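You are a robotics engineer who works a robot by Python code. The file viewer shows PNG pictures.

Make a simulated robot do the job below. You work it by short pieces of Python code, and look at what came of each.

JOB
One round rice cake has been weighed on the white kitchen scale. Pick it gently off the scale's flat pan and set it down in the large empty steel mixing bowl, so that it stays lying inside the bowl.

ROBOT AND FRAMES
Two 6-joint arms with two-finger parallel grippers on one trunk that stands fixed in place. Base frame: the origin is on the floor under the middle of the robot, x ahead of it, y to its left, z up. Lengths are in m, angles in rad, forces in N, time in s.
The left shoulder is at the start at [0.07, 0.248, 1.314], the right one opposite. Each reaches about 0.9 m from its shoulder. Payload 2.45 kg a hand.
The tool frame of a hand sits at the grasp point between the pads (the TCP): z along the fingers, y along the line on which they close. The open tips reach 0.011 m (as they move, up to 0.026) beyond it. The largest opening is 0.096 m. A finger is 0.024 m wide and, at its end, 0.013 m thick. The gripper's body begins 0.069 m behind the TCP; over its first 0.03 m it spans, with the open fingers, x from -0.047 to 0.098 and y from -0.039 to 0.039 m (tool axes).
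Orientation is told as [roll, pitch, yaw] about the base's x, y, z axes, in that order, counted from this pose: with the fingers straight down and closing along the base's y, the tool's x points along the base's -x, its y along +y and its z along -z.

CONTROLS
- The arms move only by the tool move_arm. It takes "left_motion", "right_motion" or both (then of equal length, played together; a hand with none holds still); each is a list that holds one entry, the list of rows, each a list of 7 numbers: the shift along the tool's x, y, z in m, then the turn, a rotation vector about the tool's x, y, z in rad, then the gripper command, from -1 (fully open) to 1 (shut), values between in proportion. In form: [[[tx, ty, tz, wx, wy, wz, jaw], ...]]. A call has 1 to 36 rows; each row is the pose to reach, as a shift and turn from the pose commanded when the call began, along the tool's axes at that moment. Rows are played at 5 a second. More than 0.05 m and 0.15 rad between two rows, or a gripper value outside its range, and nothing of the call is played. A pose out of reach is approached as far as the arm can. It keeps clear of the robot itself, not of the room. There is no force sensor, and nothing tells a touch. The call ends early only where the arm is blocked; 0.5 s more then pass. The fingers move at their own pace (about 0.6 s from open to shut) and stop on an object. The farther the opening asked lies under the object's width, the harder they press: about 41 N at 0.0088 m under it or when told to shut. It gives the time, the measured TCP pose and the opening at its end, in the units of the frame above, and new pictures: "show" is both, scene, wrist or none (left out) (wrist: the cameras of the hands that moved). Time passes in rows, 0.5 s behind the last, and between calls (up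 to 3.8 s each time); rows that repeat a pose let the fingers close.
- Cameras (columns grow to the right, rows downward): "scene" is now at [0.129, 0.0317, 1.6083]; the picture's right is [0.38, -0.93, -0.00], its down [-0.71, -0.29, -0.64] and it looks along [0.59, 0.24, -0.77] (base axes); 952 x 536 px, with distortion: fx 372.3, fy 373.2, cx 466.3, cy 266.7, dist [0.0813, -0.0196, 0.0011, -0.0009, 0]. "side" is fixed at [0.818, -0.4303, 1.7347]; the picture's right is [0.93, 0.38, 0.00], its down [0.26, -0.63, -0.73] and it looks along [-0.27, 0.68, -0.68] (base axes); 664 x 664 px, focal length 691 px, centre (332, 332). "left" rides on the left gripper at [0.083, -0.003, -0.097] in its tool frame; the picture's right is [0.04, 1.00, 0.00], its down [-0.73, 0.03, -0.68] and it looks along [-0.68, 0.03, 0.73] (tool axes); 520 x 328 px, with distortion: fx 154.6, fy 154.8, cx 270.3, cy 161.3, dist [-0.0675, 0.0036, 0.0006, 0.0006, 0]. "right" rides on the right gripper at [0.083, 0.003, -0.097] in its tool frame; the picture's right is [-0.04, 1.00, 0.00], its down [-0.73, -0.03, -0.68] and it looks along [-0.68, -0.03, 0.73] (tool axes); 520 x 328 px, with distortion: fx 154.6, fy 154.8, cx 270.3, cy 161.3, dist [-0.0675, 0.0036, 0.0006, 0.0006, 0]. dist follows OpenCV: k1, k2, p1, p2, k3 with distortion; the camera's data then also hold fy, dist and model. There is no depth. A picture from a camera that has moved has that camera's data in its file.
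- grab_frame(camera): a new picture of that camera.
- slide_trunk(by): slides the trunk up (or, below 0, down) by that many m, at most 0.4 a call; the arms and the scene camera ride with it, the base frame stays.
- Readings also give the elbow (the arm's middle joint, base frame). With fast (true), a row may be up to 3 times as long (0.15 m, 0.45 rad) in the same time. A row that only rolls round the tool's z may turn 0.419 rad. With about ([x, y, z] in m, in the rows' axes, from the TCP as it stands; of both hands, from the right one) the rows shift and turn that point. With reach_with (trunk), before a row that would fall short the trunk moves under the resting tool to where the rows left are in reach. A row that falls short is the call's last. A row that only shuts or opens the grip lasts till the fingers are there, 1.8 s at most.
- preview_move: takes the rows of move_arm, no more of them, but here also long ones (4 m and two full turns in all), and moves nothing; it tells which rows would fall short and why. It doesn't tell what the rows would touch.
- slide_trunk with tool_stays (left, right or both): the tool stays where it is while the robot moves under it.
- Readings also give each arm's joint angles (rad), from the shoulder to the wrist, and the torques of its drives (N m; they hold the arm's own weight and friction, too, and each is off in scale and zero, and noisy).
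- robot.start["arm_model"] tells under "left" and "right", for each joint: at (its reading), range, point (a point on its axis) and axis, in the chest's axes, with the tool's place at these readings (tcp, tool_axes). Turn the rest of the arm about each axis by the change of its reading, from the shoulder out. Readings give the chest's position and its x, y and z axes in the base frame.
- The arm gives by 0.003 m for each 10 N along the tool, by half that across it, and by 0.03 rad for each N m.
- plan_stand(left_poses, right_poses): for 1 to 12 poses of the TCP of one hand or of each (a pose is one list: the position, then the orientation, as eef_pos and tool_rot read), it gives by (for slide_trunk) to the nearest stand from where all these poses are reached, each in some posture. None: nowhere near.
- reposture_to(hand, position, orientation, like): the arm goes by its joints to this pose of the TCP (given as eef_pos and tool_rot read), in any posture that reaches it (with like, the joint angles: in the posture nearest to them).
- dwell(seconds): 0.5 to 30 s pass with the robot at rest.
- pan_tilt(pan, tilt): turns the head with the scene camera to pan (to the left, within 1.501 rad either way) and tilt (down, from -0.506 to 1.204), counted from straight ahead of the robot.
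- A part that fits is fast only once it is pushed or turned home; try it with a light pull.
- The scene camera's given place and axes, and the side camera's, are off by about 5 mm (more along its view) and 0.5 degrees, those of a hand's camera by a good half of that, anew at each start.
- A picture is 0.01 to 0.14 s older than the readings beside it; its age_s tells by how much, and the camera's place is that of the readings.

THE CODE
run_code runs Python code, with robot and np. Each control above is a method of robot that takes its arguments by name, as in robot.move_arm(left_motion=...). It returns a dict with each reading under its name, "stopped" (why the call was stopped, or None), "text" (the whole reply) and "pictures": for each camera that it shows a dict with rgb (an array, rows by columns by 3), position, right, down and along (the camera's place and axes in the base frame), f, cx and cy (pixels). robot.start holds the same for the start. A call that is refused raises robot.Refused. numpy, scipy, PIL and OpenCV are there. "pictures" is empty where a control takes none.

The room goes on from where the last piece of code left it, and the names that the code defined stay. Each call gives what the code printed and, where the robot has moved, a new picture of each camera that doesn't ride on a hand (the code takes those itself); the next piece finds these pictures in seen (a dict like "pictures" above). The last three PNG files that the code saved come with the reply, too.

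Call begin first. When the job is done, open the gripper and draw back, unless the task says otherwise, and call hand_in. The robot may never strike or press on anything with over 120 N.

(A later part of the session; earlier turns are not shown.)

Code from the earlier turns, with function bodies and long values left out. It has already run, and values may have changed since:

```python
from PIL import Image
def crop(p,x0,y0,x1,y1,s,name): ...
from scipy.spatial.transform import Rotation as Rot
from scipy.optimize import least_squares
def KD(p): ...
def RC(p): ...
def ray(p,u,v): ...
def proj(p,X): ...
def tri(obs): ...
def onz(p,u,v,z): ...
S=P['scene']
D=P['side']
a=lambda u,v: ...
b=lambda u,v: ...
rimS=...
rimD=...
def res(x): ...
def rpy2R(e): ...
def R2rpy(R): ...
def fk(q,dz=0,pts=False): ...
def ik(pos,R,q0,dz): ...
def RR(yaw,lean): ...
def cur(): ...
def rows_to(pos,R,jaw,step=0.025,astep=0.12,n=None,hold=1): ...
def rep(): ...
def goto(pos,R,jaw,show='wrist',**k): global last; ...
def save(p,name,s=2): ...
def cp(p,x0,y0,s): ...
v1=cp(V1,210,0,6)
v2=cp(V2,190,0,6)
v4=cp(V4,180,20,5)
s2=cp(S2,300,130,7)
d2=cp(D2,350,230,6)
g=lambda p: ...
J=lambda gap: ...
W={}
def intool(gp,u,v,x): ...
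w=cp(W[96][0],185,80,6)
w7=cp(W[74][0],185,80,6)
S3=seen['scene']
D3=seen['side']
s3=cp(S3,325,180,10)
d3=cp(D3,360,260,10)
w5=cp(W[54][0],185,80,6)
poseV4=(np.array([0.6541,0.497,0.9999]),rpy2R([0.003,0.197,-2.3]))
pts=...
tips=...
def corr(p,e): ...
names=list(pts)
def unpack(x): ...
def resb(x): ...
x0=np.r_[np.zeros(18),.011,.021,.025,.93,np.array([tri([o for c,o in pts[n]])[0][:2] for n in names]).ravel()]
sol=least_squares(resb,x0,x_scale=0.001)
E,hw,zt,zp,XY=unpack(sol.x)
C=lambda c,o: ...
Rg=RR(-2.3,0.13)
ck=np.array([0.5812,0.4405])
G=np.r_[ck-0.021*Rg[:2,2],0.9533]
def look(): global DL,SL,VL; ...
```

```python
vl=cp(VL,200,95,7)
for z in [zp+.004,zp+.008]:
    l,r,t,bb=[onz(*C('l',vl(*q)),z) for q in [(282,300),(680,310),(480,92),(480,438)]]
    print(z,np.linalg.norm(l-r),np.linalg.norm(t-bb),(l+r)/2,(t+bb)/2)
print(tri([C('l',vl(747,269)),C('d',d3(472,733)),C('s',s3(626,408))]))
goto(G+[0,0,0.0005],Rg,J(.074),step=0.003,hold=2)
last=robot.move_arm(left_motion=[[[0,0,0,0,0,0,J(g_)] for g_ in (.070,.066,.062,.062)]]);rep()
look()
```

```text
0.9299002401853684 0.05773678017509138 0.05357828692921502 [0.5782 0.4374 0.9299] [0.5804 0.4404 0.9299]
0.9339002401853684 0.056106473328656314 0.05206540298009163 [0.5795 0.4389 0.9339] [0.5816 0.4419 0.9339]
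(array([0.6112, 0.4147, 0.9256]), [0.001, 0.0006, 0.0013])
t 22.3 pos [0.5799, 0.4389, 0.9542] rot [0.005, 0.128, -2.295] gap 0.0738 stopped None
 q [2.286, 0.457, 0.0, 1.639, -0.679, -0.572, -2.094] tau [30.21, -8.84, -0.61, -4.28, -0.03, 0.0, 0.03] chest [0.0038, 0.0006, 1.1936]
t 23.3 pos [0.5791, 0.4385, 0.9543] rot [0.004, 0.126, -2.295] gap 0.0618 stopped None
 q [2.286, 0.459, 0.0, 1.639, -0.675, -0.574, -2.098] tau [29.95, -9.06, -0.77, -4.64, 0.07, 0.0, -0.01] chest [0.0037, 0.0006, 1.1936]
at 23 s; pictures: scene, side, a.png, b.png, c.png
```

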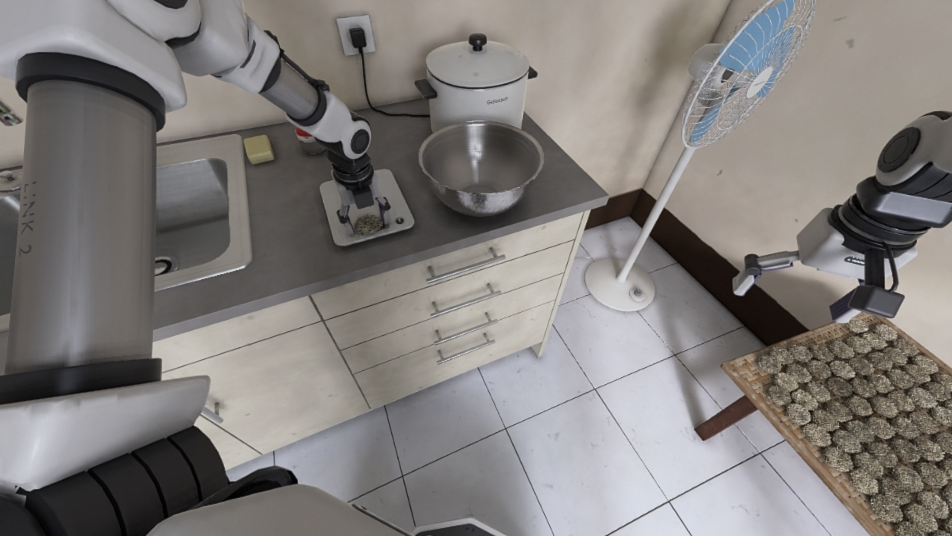

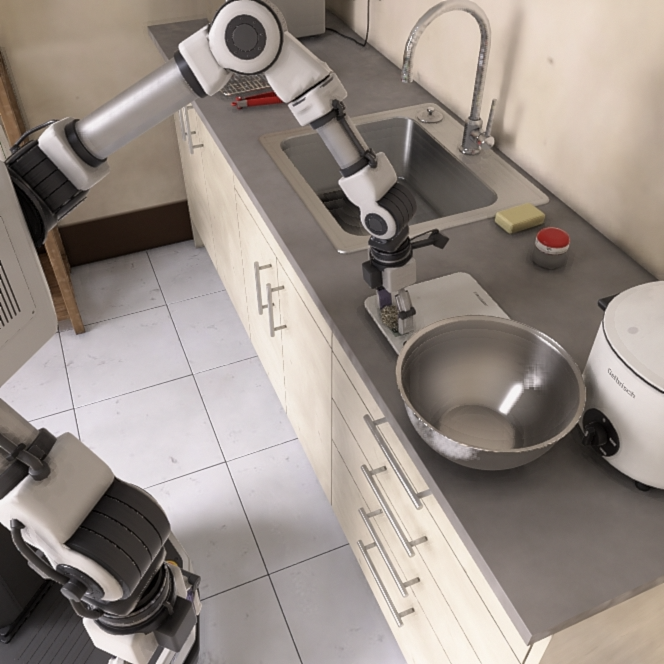

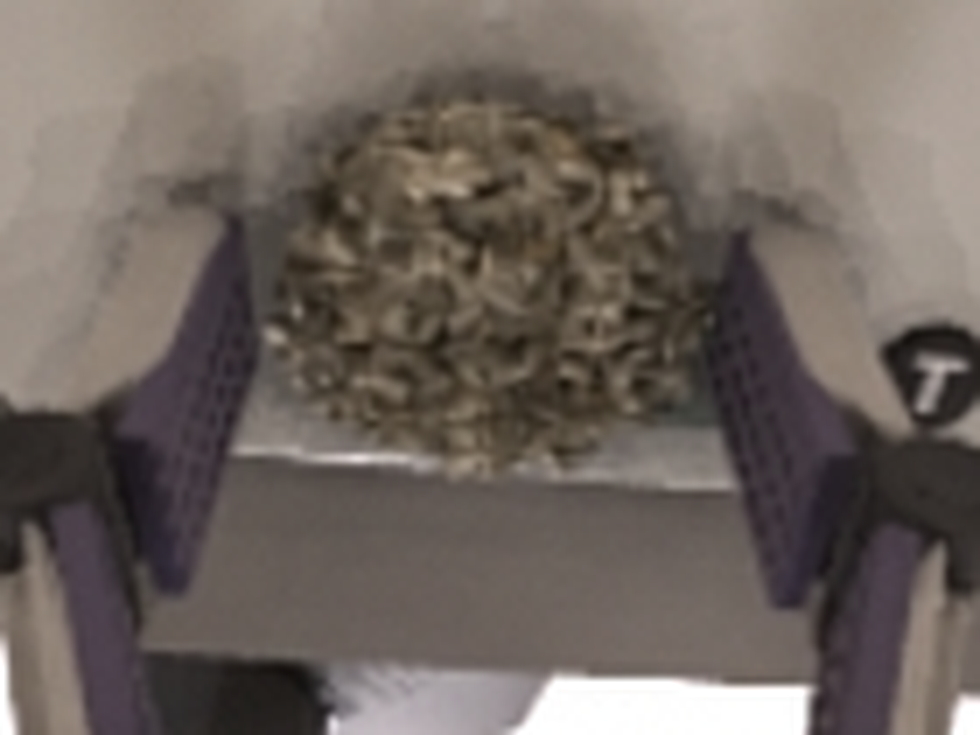

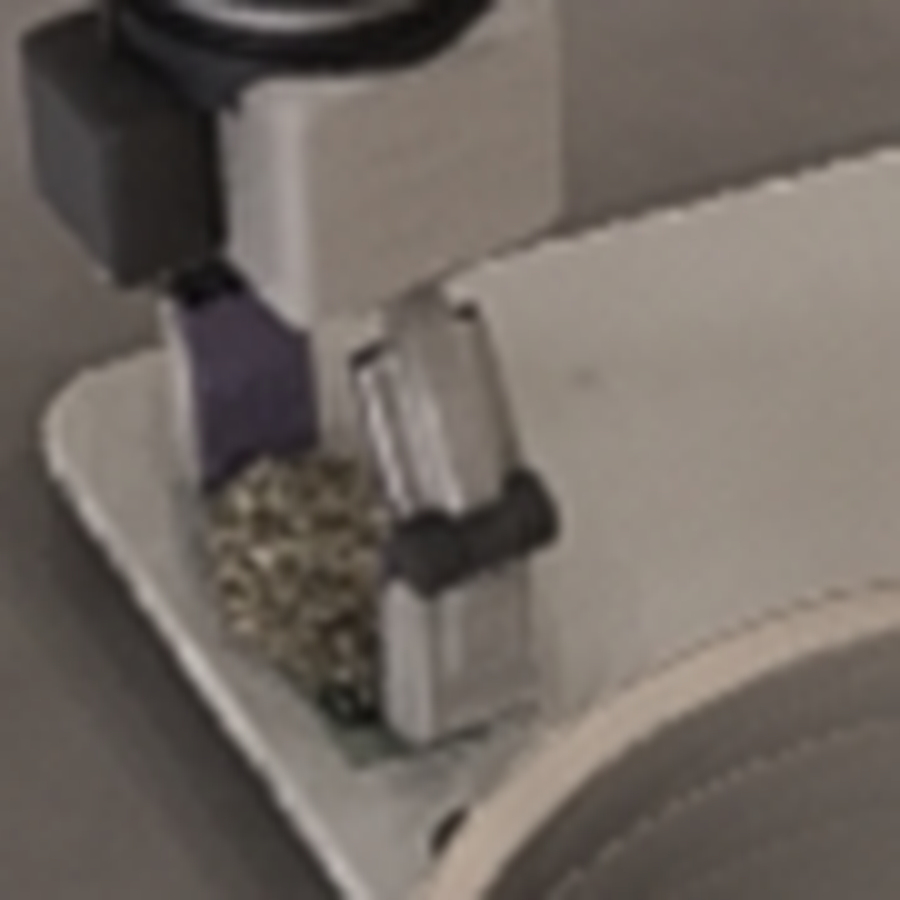

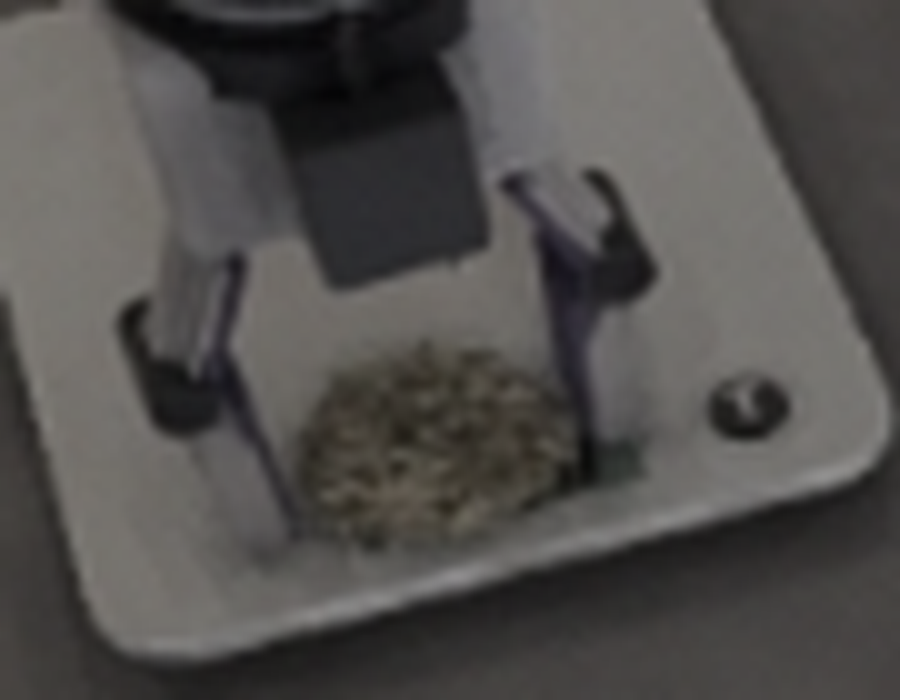

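```python
last=robot.move_arm(left_motion=[[[0,0.0006,0.001,0,0,0,J(.062)]]*2]);rep()
for g_ in (.0586,.0553,.052):
    last=robot.move_arm(left_motion=[[[0,0,0,0,0,0,J(g_)]]*3]);print(g_,last['left_finger_gap'],last['left_eef_pos'],last['left_joint torques'])
    grip=g_
    if last['left_finger_gap']-g_>0.0008: break
look()
```

```text
t 23.9 pos [0.5796, 0.4385, 0.954] rot [0.004, 0.124, -2.295] gap 0.0618 stopped None
 q [2.283, 0.456, 0.0, 1.635, -0.668, -0.574, -2.103] tau [29.04, -9.57, -0.88, -4.94, 0.14, -0.03, -0.05] chest [0.0038, 0.0006, 1.1936]
0.0586 0.0586 [0.5801, 0.4381, 0.9536] [29.14, -8.37, -0.99, -4.55, 0.02, 0.02, 0.02]
0.0553 0.0557 [0.5802, 0.4372, 0.9517] [29.39, -9.17, -1.08, -4.46, 0.03, 0.01, 0.05]
0.052 0.0532 [0.5806, 0.4385, 0.9538] [29.81, -9.21, -0.89, -4.51, -0.04, 0.11, 0.05]
at 26 s; pictures: scene, side, a.png, b.png, c.png
```

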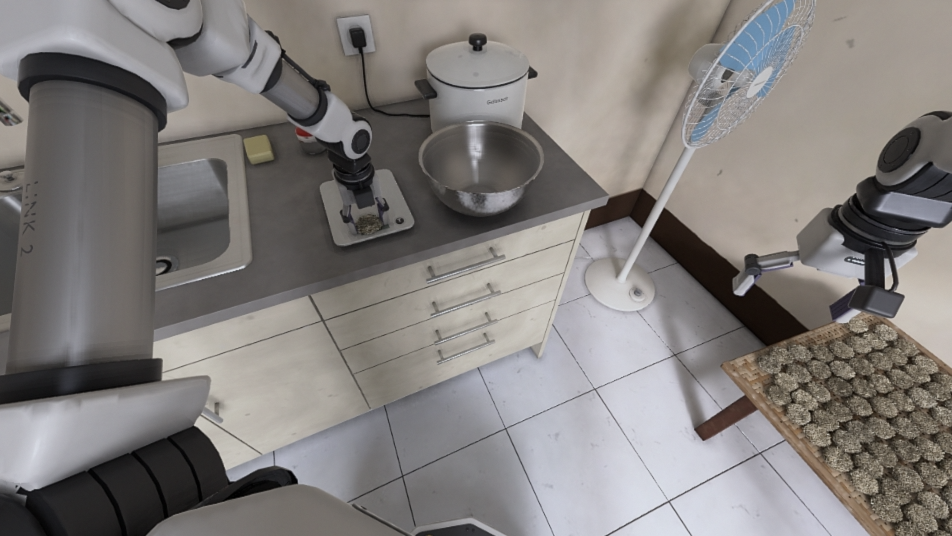

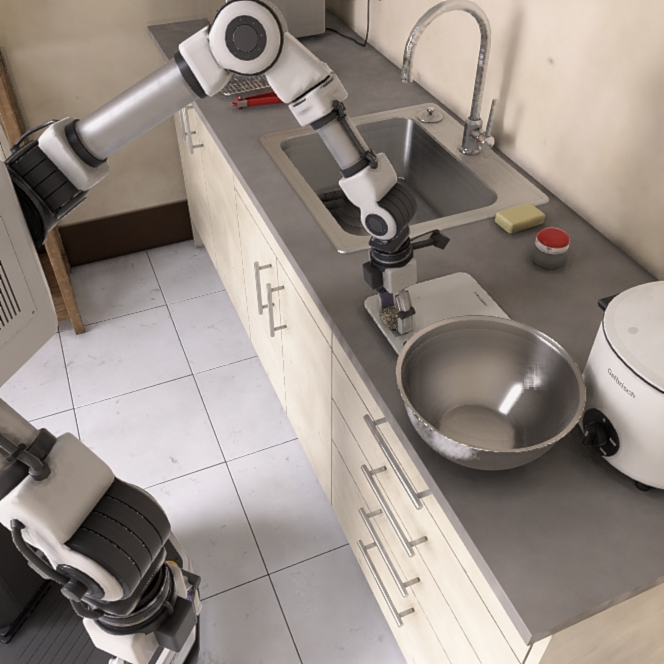

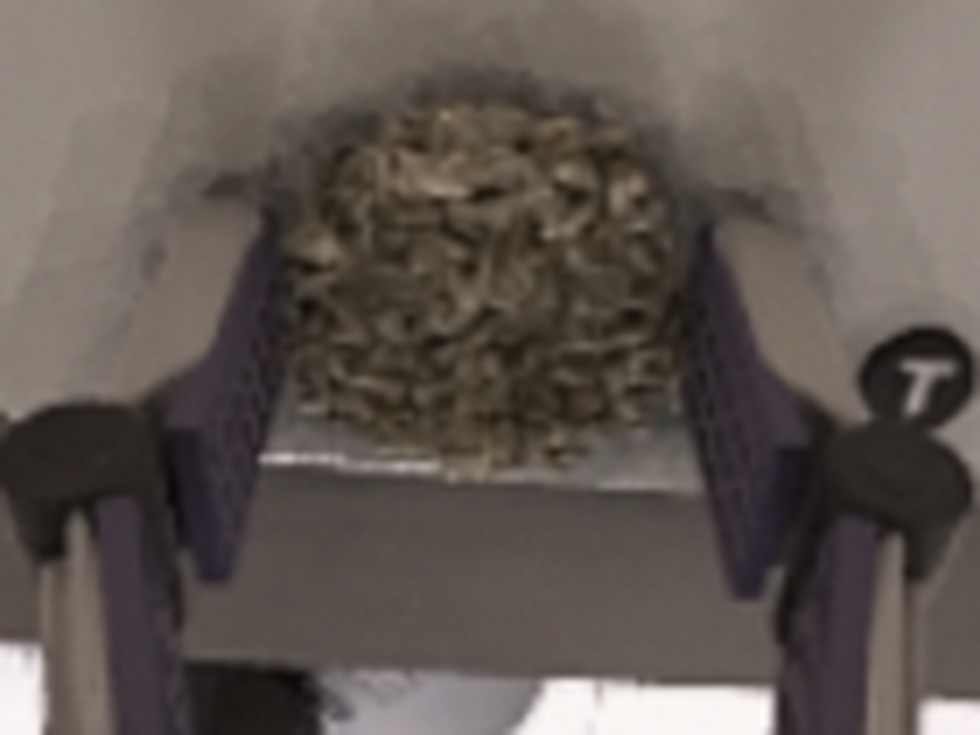

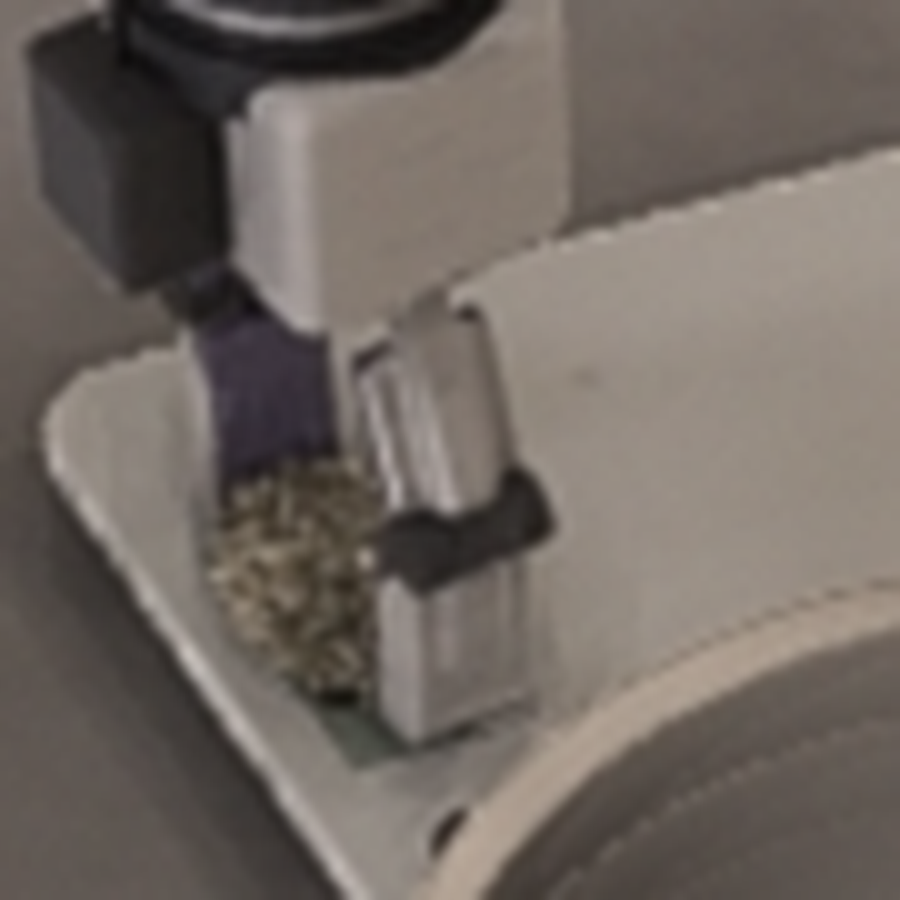

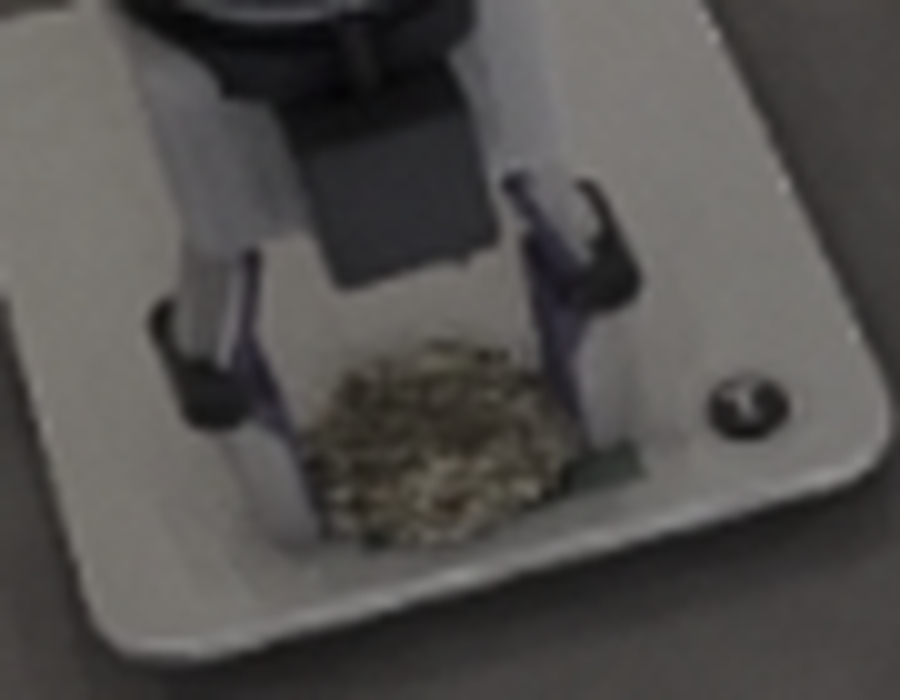

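```python
p,Rc=cur();pg=p.copy();Rgr=Rc.copy()
goto(p+[0,0,0.03],Rc,J(grip),step=0.005)
look()
```

```text
t 28.0 pos [0.5795, 0.4382, 0.9827] rot [0.008, 0.128, -2.295] gap 0.0532 stopped None
 q [2.347, 0.459, 0.0, 1.644, -0.661, -0.627, -2.115] tau [28.73, -9.99, -1.05, -5.1, 0.15, -0.06, -0.06] chest [0.0036, 0.0006, 1.1936]
at 28 s; pictures: scene, side, a.png, b.png, c.png
```

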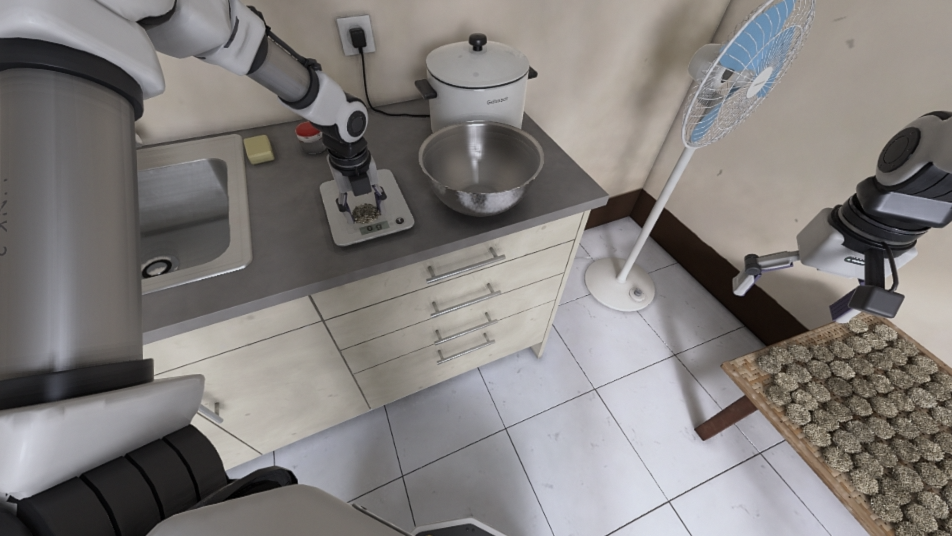

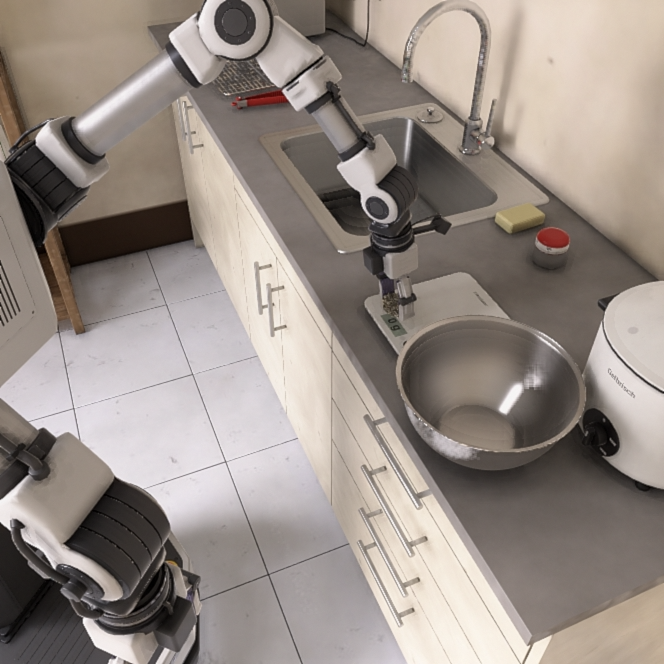

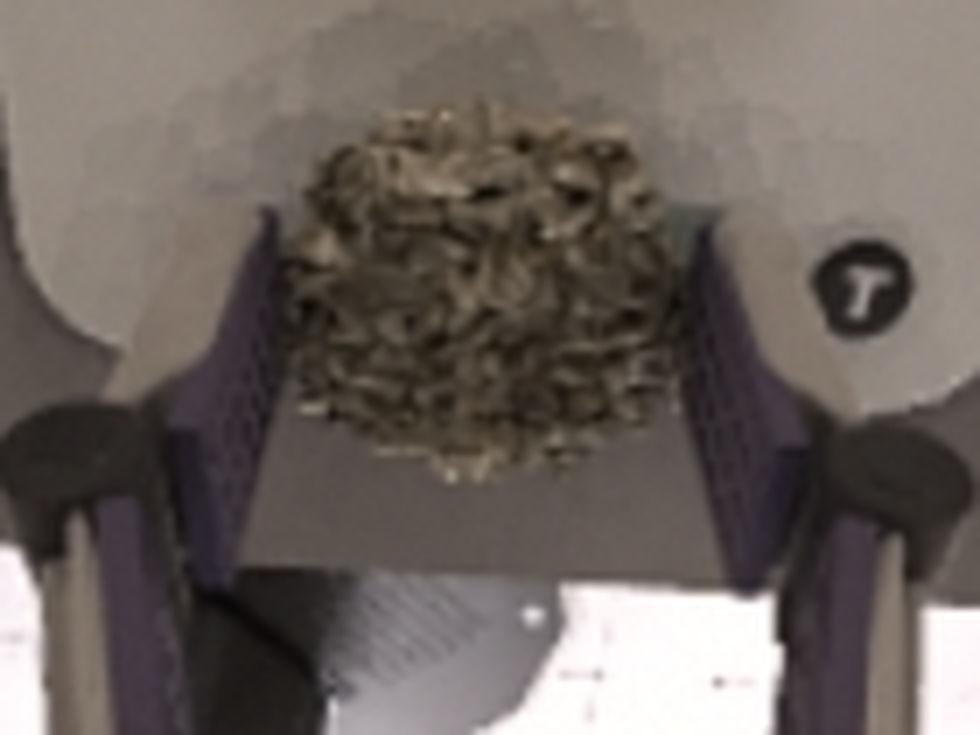

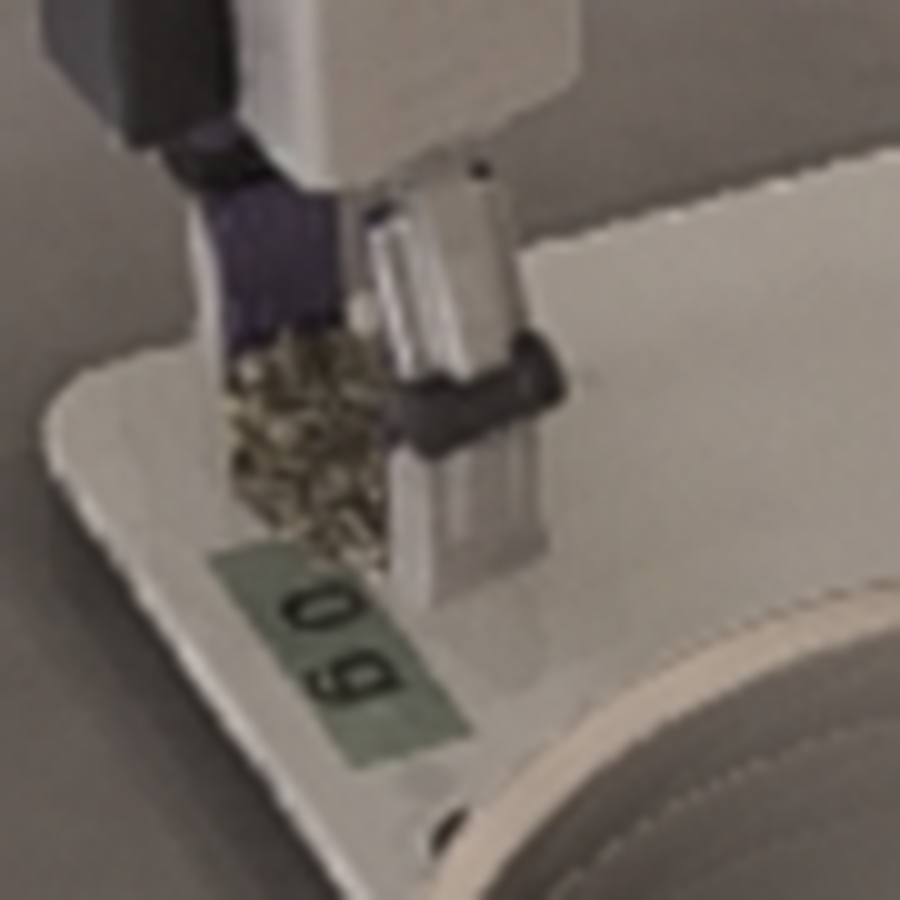

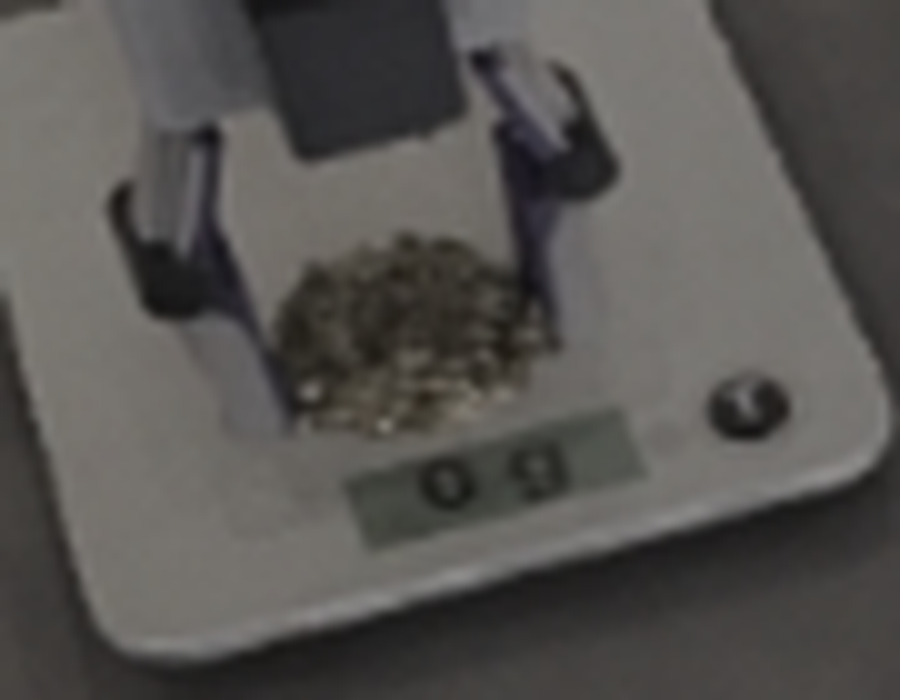

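```python
def res(x):
    r=[]
    for o in [C('s',a(*q)) for q in rimS]+[C('d',b(*q)) for q in rimD]:
        X=onz(*o,x[2]); r.append(np.hypot(X[0]-x[0],X[1]-x[1])-x[3])
    return r
f=least_squares(res,[.75,.25,1.0,.13]);BW=f.x;print('bowl',BW)
print('counter corner',tri([C('s',(S,595,232)),C('d',(D,530,645))]))
flo=[(352,710),(380,660),(430,628),(490,619),(560,634),(625,675),(662,740)]
for z in [.895,.9,.905,.91,.915]:
    X=np.array([onz(*C('d',b(*q)),z) for q in flo]);ff=least_squares(lambda x:np.hypot(X[:,0]-x[0],X[:,1]-x[1])-x[2],[.77,.26,.05]);print(z,ff.x)
p,Rc=cur()
goto([p[0],p[1],1.105],Rc,J(grip),step=0.015)
Rb=RR(-2.7,0.22)
print(robot.preview_move(left_motion=[rows_to([BW[0]-.008,BW[1]-.003,1.105],Rb,J(grip),step=0.015)])['text'])
for z in [1.105,1.0,.93]: print(ik(np.array([BW[0]-.008,BW[1]-.003,z]),Rb,last['left_joint angles'],-0.12))
crop(D,470,590,600,664,8,'a.png');crop(S,560,205,620,260,12,'b.png')
```

```text
bowl [0.7699 0.2626 1.0302 0.1294]
counter corner (array([ 0.9053, -0.0175,  0.898 ]), [0.0024, 0.0024])
0.895 [0.7701 0.2714 0.059 ]
0.9 [0.7704 0.2672 0.0586]
0.905 [0.7707 0.263  0.0583]
0.91 [0.771  0.2588 0.0579]
0.915 [0.7713 0.2547 0.0576]
t 30.3 pos [0.5809, 0.4387, 1.1067] rot [0.008, 0.13, -2.295] gap 0.0532 stopped None
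 q [2.566, 0.435, 0.0, 1.581, -0.559, -0.892, -2.218] tau [26.02, -11.43, -0.98, -6.09, 0.07, -0.05, -0.01] chest [0.0035, 0.0006, 1.1936]
every row is in reach
(array([ 2.0909, -0.0139,  0.    ,  0.7688, -0.0986, -1.126 , -2.6536]), np.float64(2.284687920268214e-13))
(array([ 1.9723, -0.0143,  0.    ,  0.8603, -0.114 , -0.9173, -2.6257]), np.float64(1.6550748714882234e-09))
(array([ 1.8535, -0.0142,  0.    ,  0.8345, -0.1256, -0.825 , -2.6096]), np.float64(2.316219528447693e-08))
at 30 s; pictures: scene, side, a.png, b.png
```

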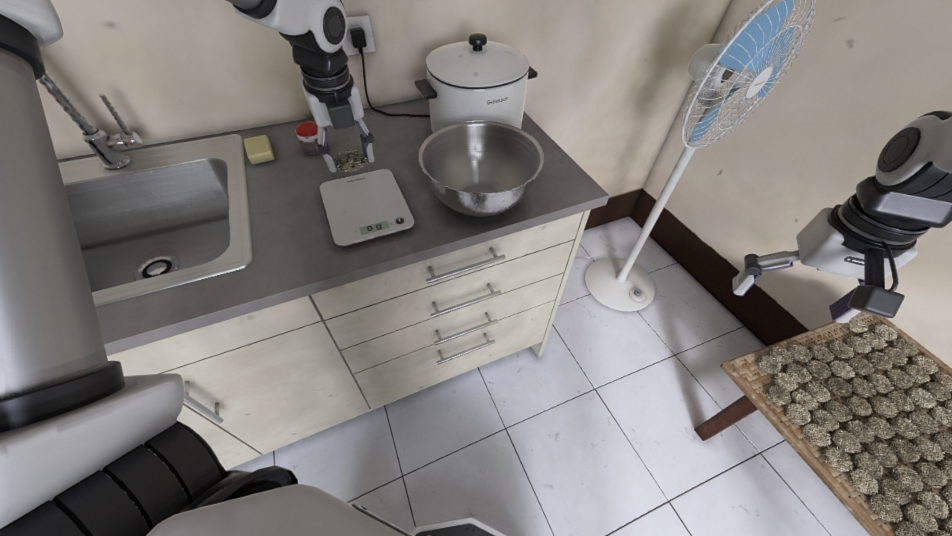

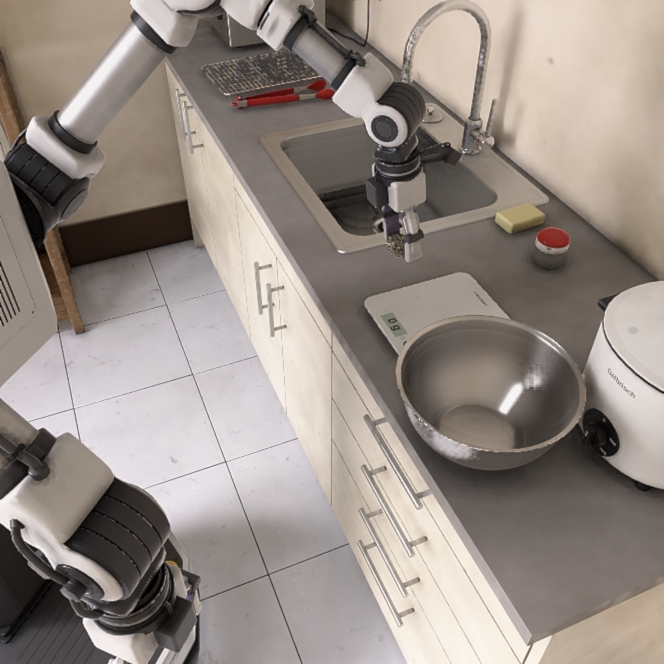

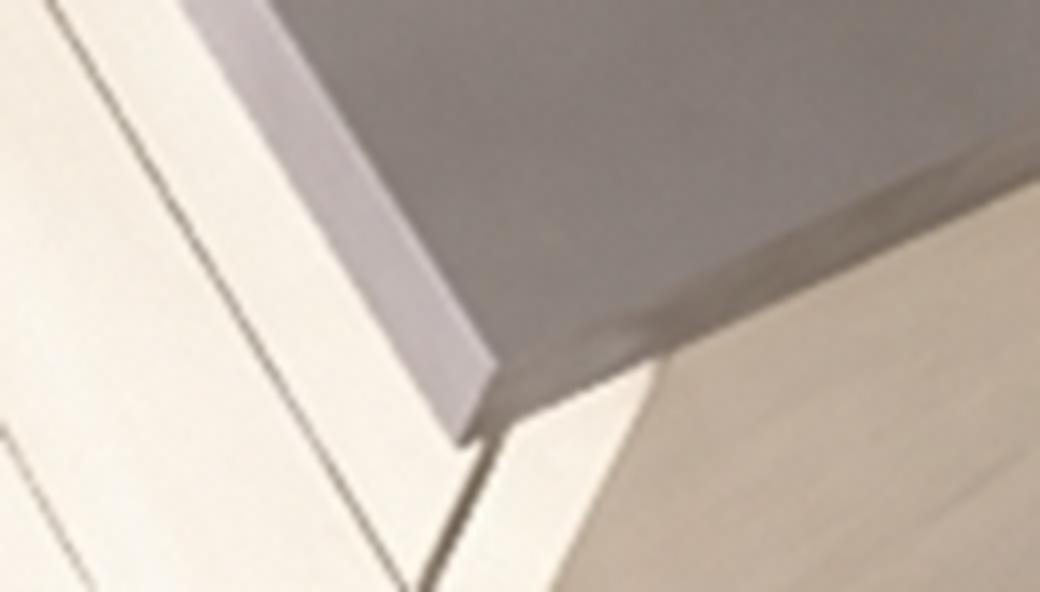

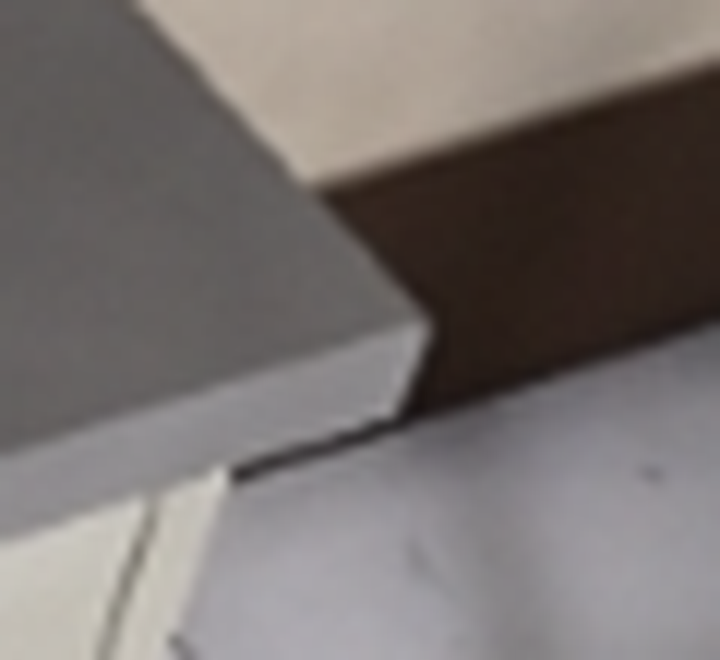

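```python
print('counter corner',tri([C('s',(S,595.5,231.3)),C('d',(D,531.75,635.1))]))
ob=[C('s',(S,*q)) for q in [(430,112),(440,130),(476,139),(510,131),(523,113),(445,95),(505,95)]]+[C('d',(D,*q)) for q in [(603,322),(612,345),(635,372),(660,388),(615,295),(650,282)]]
ff=least_squares(lambda x:[np.hypot(*(onz(*o,x[2])[:2]-x[:2]))-x[3] for o in ob],[1,.36,1.1,.12]);print('cooker',ff.x,'gap from bowl centre',np.hypot(*(ff.x[:2]-BW[:2]))-ff.x[3])
if np.hypot(*(ff.x[:2]-BW[:2]))-ff.x[3]>0.115:
    goto([BW[0]-.012,BW[1]-.005,1.105],Rb,J(grip),step=0.014)
    VB=robot.grab_frame(camera='left')['pictures']['left'];save(VB,'a.png')
```

```text
counter corner (array([ 0.902 , -0.0142,  0.9075]), [0.0021, 0.0021])
cooker [1.0185 0.3705 1.095  0.1228] gap from bowl centre 0.14823411851752344
t 35.0 pos [0.7597, 0.2543, 1.104] rot [-0.004, 0.216, -2.703] gap 0.0532 stopped None
 q [2.128, -0.023, 0.0, 0.84, -0.099, -1.093, -2.644] tau [37.66, 0.33, -1.07, -7.36, -0.01, 0.18, -0.03] chest [0.0058, 0.0013, 1.1935]
at 35 s; pictures: scene, side, a.png
```

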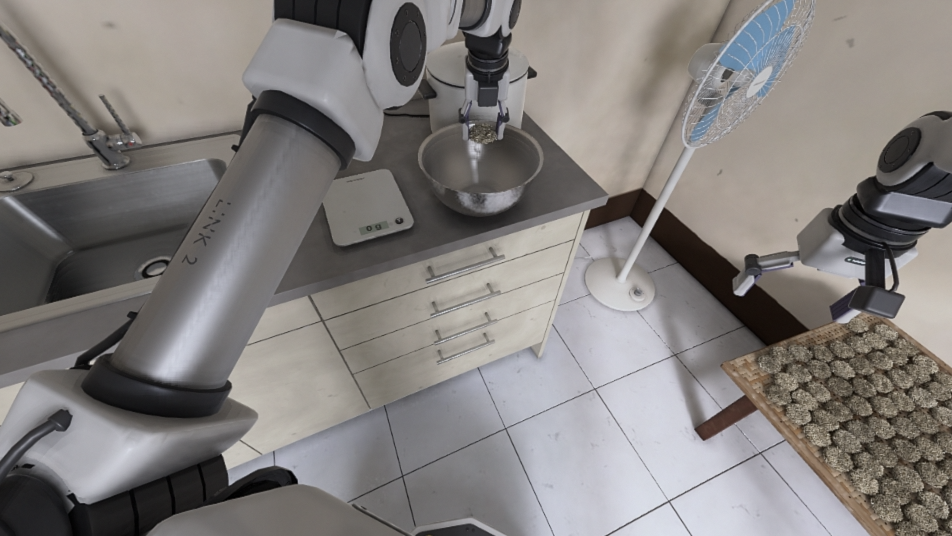

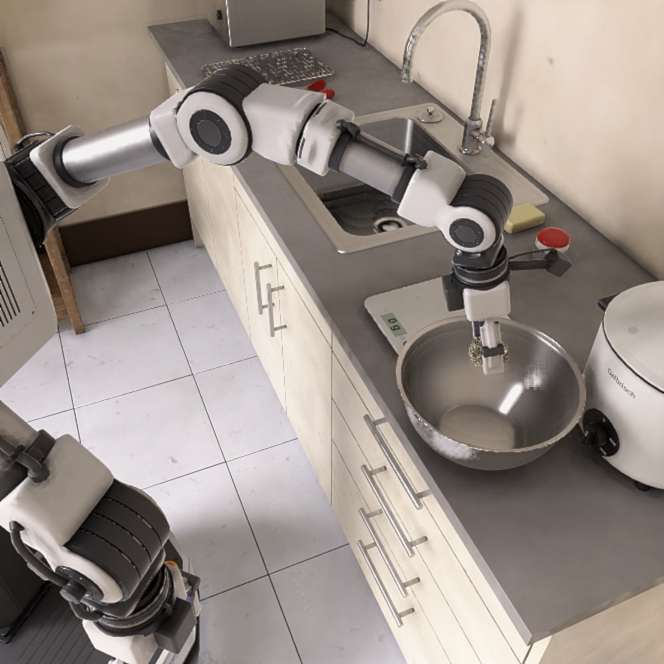

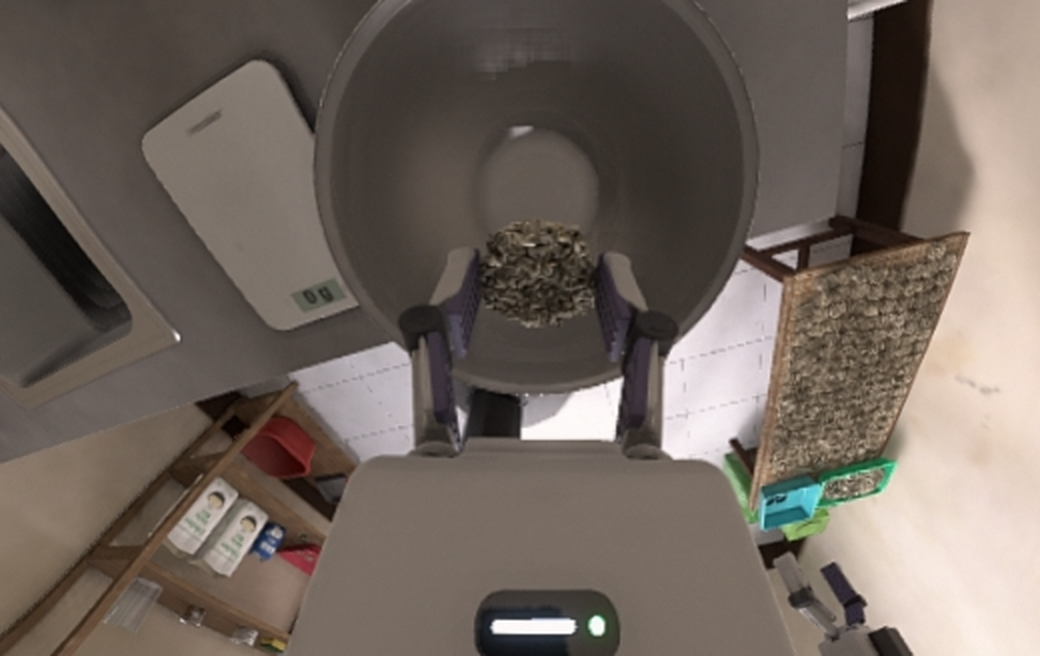

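```python
vb=cp(VB,0,0,2)
rimL=[(315,170),(325,90),(372,5),(705,10),(745,85),(759,170),(742,260),(690,330),(590,386),(530,393),(475,388),(380,325),(335,260)]
def res2(x):
    r=[]
    for o in [C('s',a(*q)) for q in rimS]+[C('d',b(*q)) for q in rimD]+[C('l',vb(*q)) for q in rimL]:
        X=onz(*o,x[2]); r.append(np.hypot(X[0]-x[0],X[1]-x[1])-x[3])
    return r
f=least_squares(res2,BW);BW=f.x;print('bowl',BW,np.abs(f.fun).max())
Rb=RR(-2.7,0.18)
T=np.array([BW[0]-.010,BW[1]-.004,0.99])
print(robot.preview_move(left_motion=[rows_to([T[0],T[1],0.93],Rb,J(grip),step=0.012)])['text'])
goto(T,Rb,J(grip),step=0.012)
VB2=robot.grab_frame(camera='left')['pictures']['left']
def enh(p,x0,y0,x1,y1,s,name,lo=40,hi=140):
    im=np.clip((p['rgb'][y0:y1,x0:x1].astype(float)-lo)/(hi-lo),0,1)*255
    Image.fromarray(im.astype(np.uint8)).resize(((x1-x0)*s,(y1-y0)*s),Image.LANCZOS).save(name)
enh(VB,210,40,330,160,8,'a.png');enh(VB2,190,50,350,200,6,'b.png');save(VB2,'c.png')
```

```text
bowl [0.7696 0.2617 1.031  0.1295] 0.004845362258773758
every row is in reach
t 37.4 pos [0.7584, 0.2604, 0.9896] rot [0.003, 0.182, -2.703] gap 0.0532 stopped None
 q [1.972, -0.007, 0.0, 0.881, -0.094, -0.923, -2.644] tau [40.38, -1.32, -0.81, -6.65, -0.01, 0.21, 0.05] chest [0.006, 0.0015, 1.1935]
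at 37 s; pictures: scene, side, a.png, b.png, c.png
```

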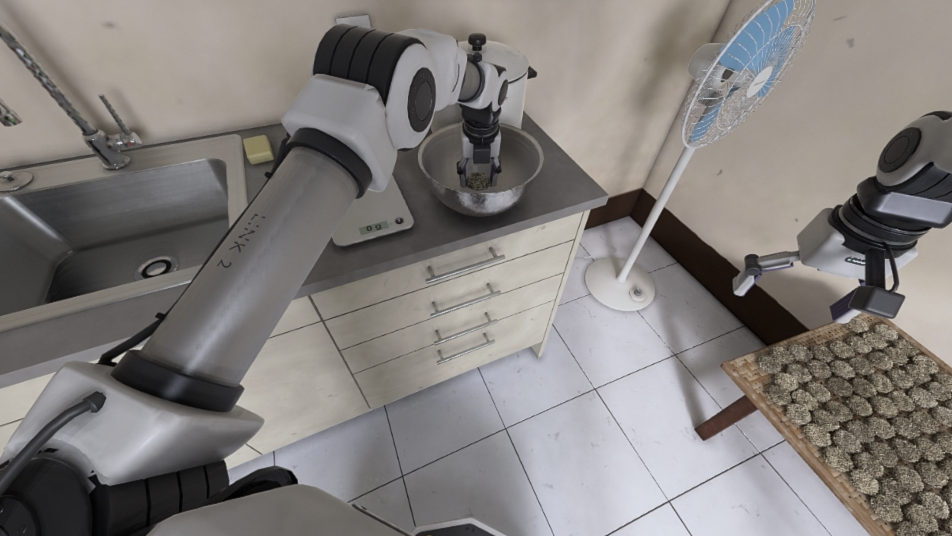

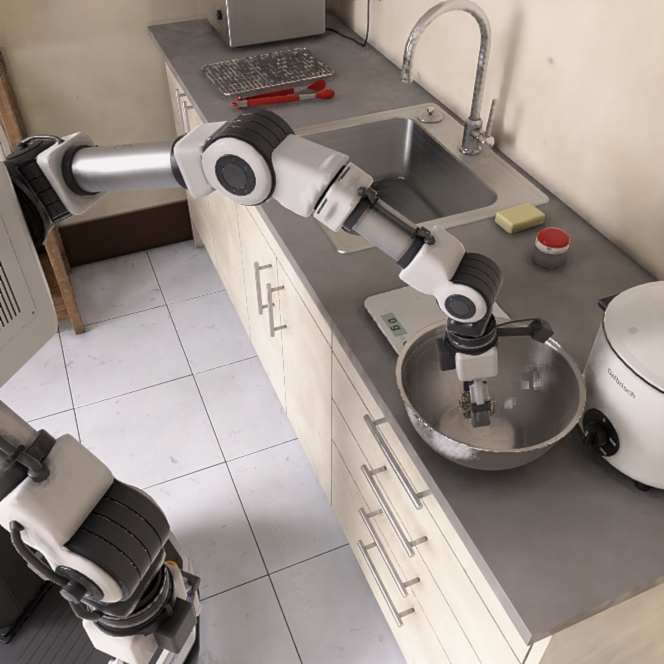

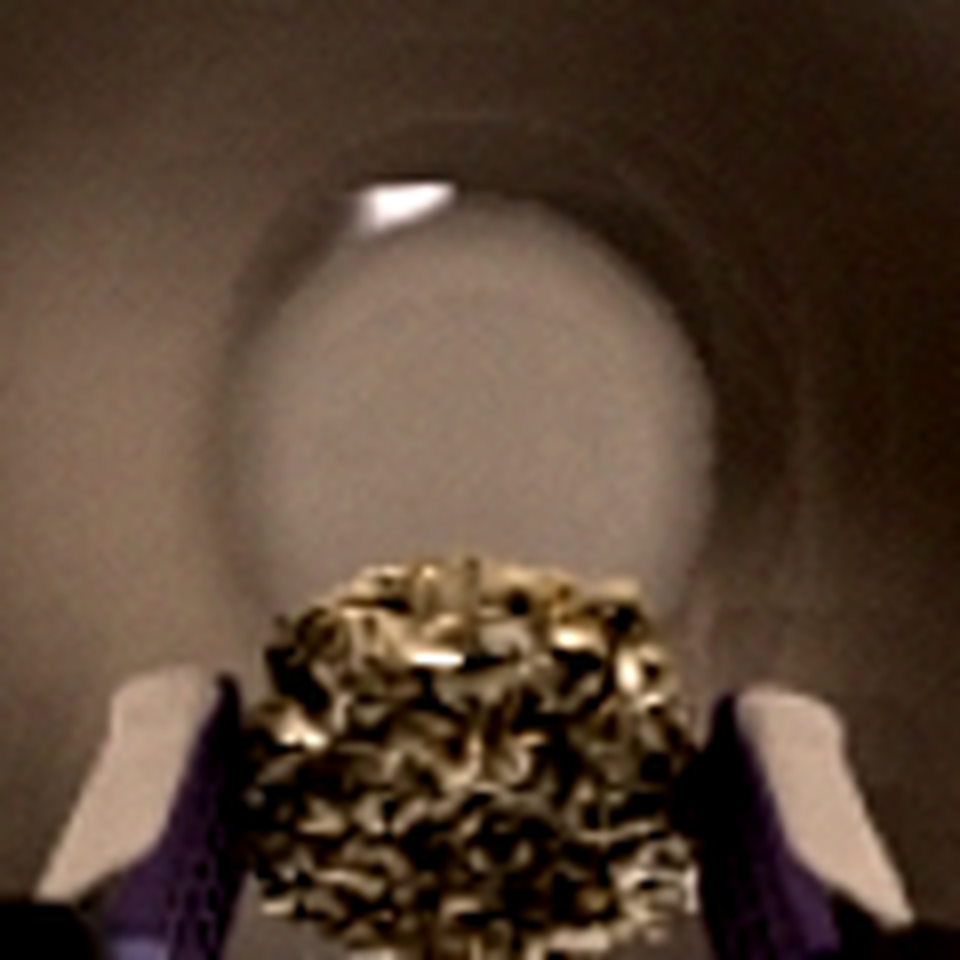

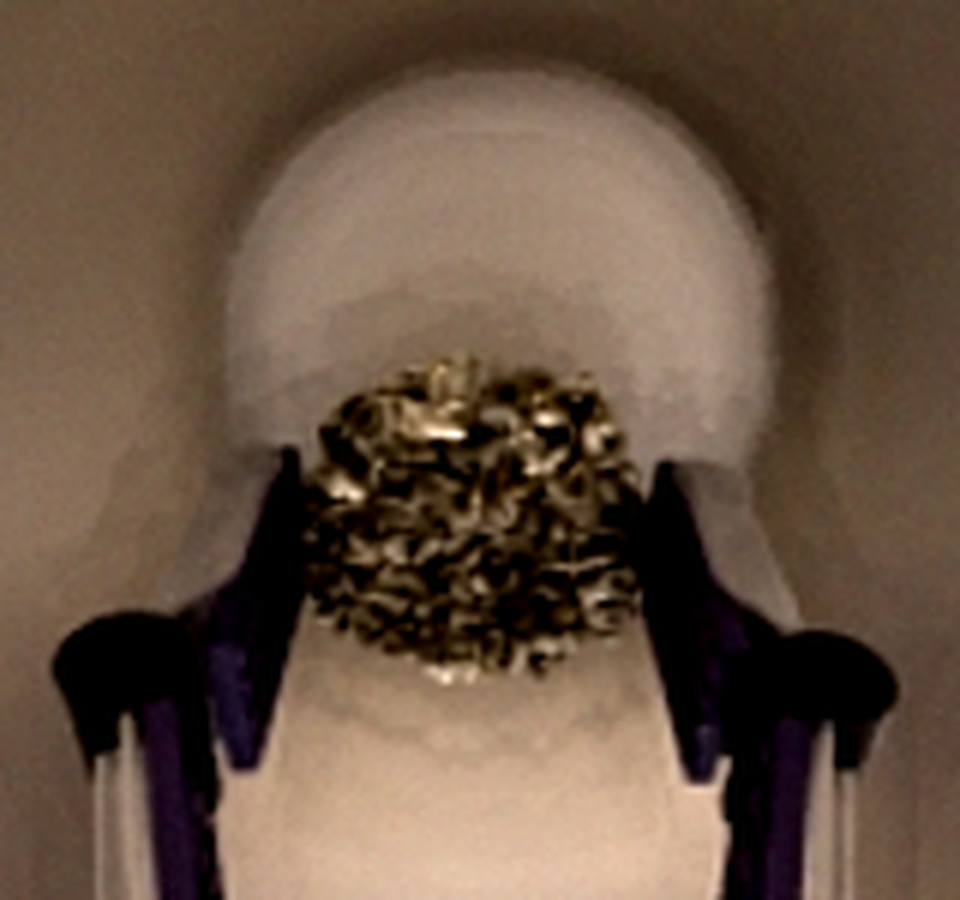

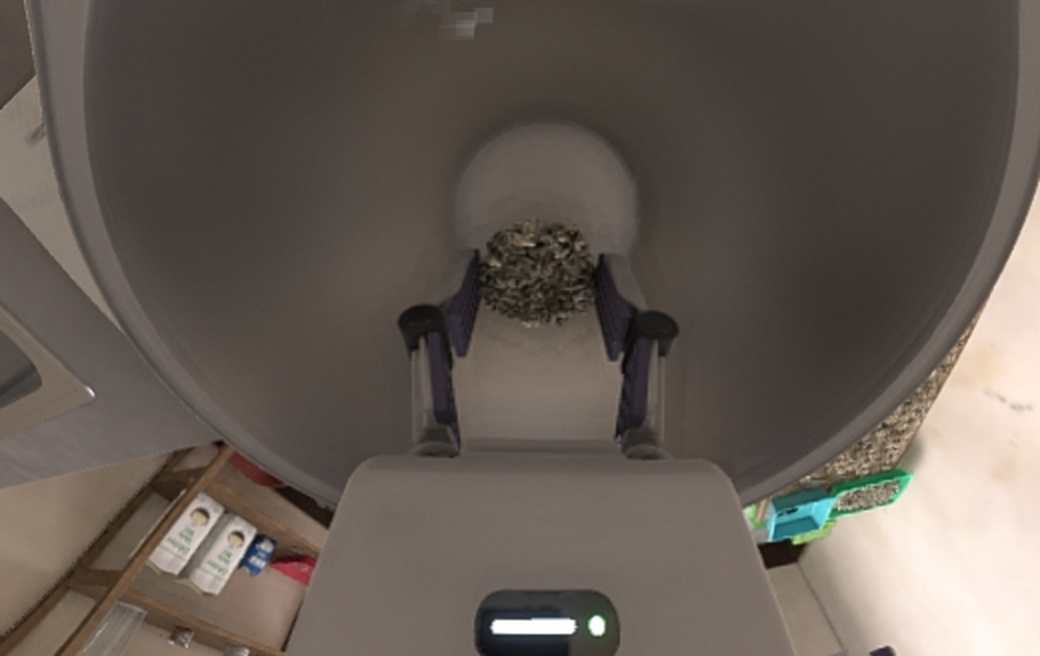

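```python
e1=cp(VB,210,40,8);e2=cp(VB2,190,50,6)
ob=[C('l',e1(*q)) for q in [(240,450),(270,310),(490,192),(620,260),(712,400),(700,560)]]+[C('l',e2(*q)) for q in [(226,330),(260,190),(370,92),(500,62),(640,105),(740,210),(775,340)]]+[C('d',b(*q)) for q in flo]
ff=least_squares(lambda x:[np.hypot(*(onz(*o,x[2])[:2]-x[:2]))-x[3] for o in ob],[.77,.26,.905,.055]);print('floor',ff.x,np.abs(ff.fun).max())
T=np.array([BW[0]-.008,BW[1]-.003,0.949])
goto(T,Rb,J(grip),step=0.006)
def lookb():
    global VL,DL
    VL=robot.grab_frame(camera='left')['pictures']['left'];DL=robot.grab_frame(camera='side')['pictures']['side']
    enh(VL,190,60,350,200,6,'a.png',20,150);crop(DL,420,350,540,470,8,'b.png')
lookb()
```

```text
floor [0.77   0.2608 0.9096 0.0564] 0.001902034214016246
t 39.2 pos [0.7619, 0.2594, 0.9471] rot [0.003, 0.182, -2.703] gap 0.0532 stopped None
 q [1.894, -0.009, 0.0, 0.846, -0.098, -0.878, -2.635] tau [39.6, -1.03, -0.83, -6.93, 0.04, 0.24, 0.02] chest [0.006, 0.0014, 1.1935]
at 39 s; pictures: scene, side, a.png, b.png
```

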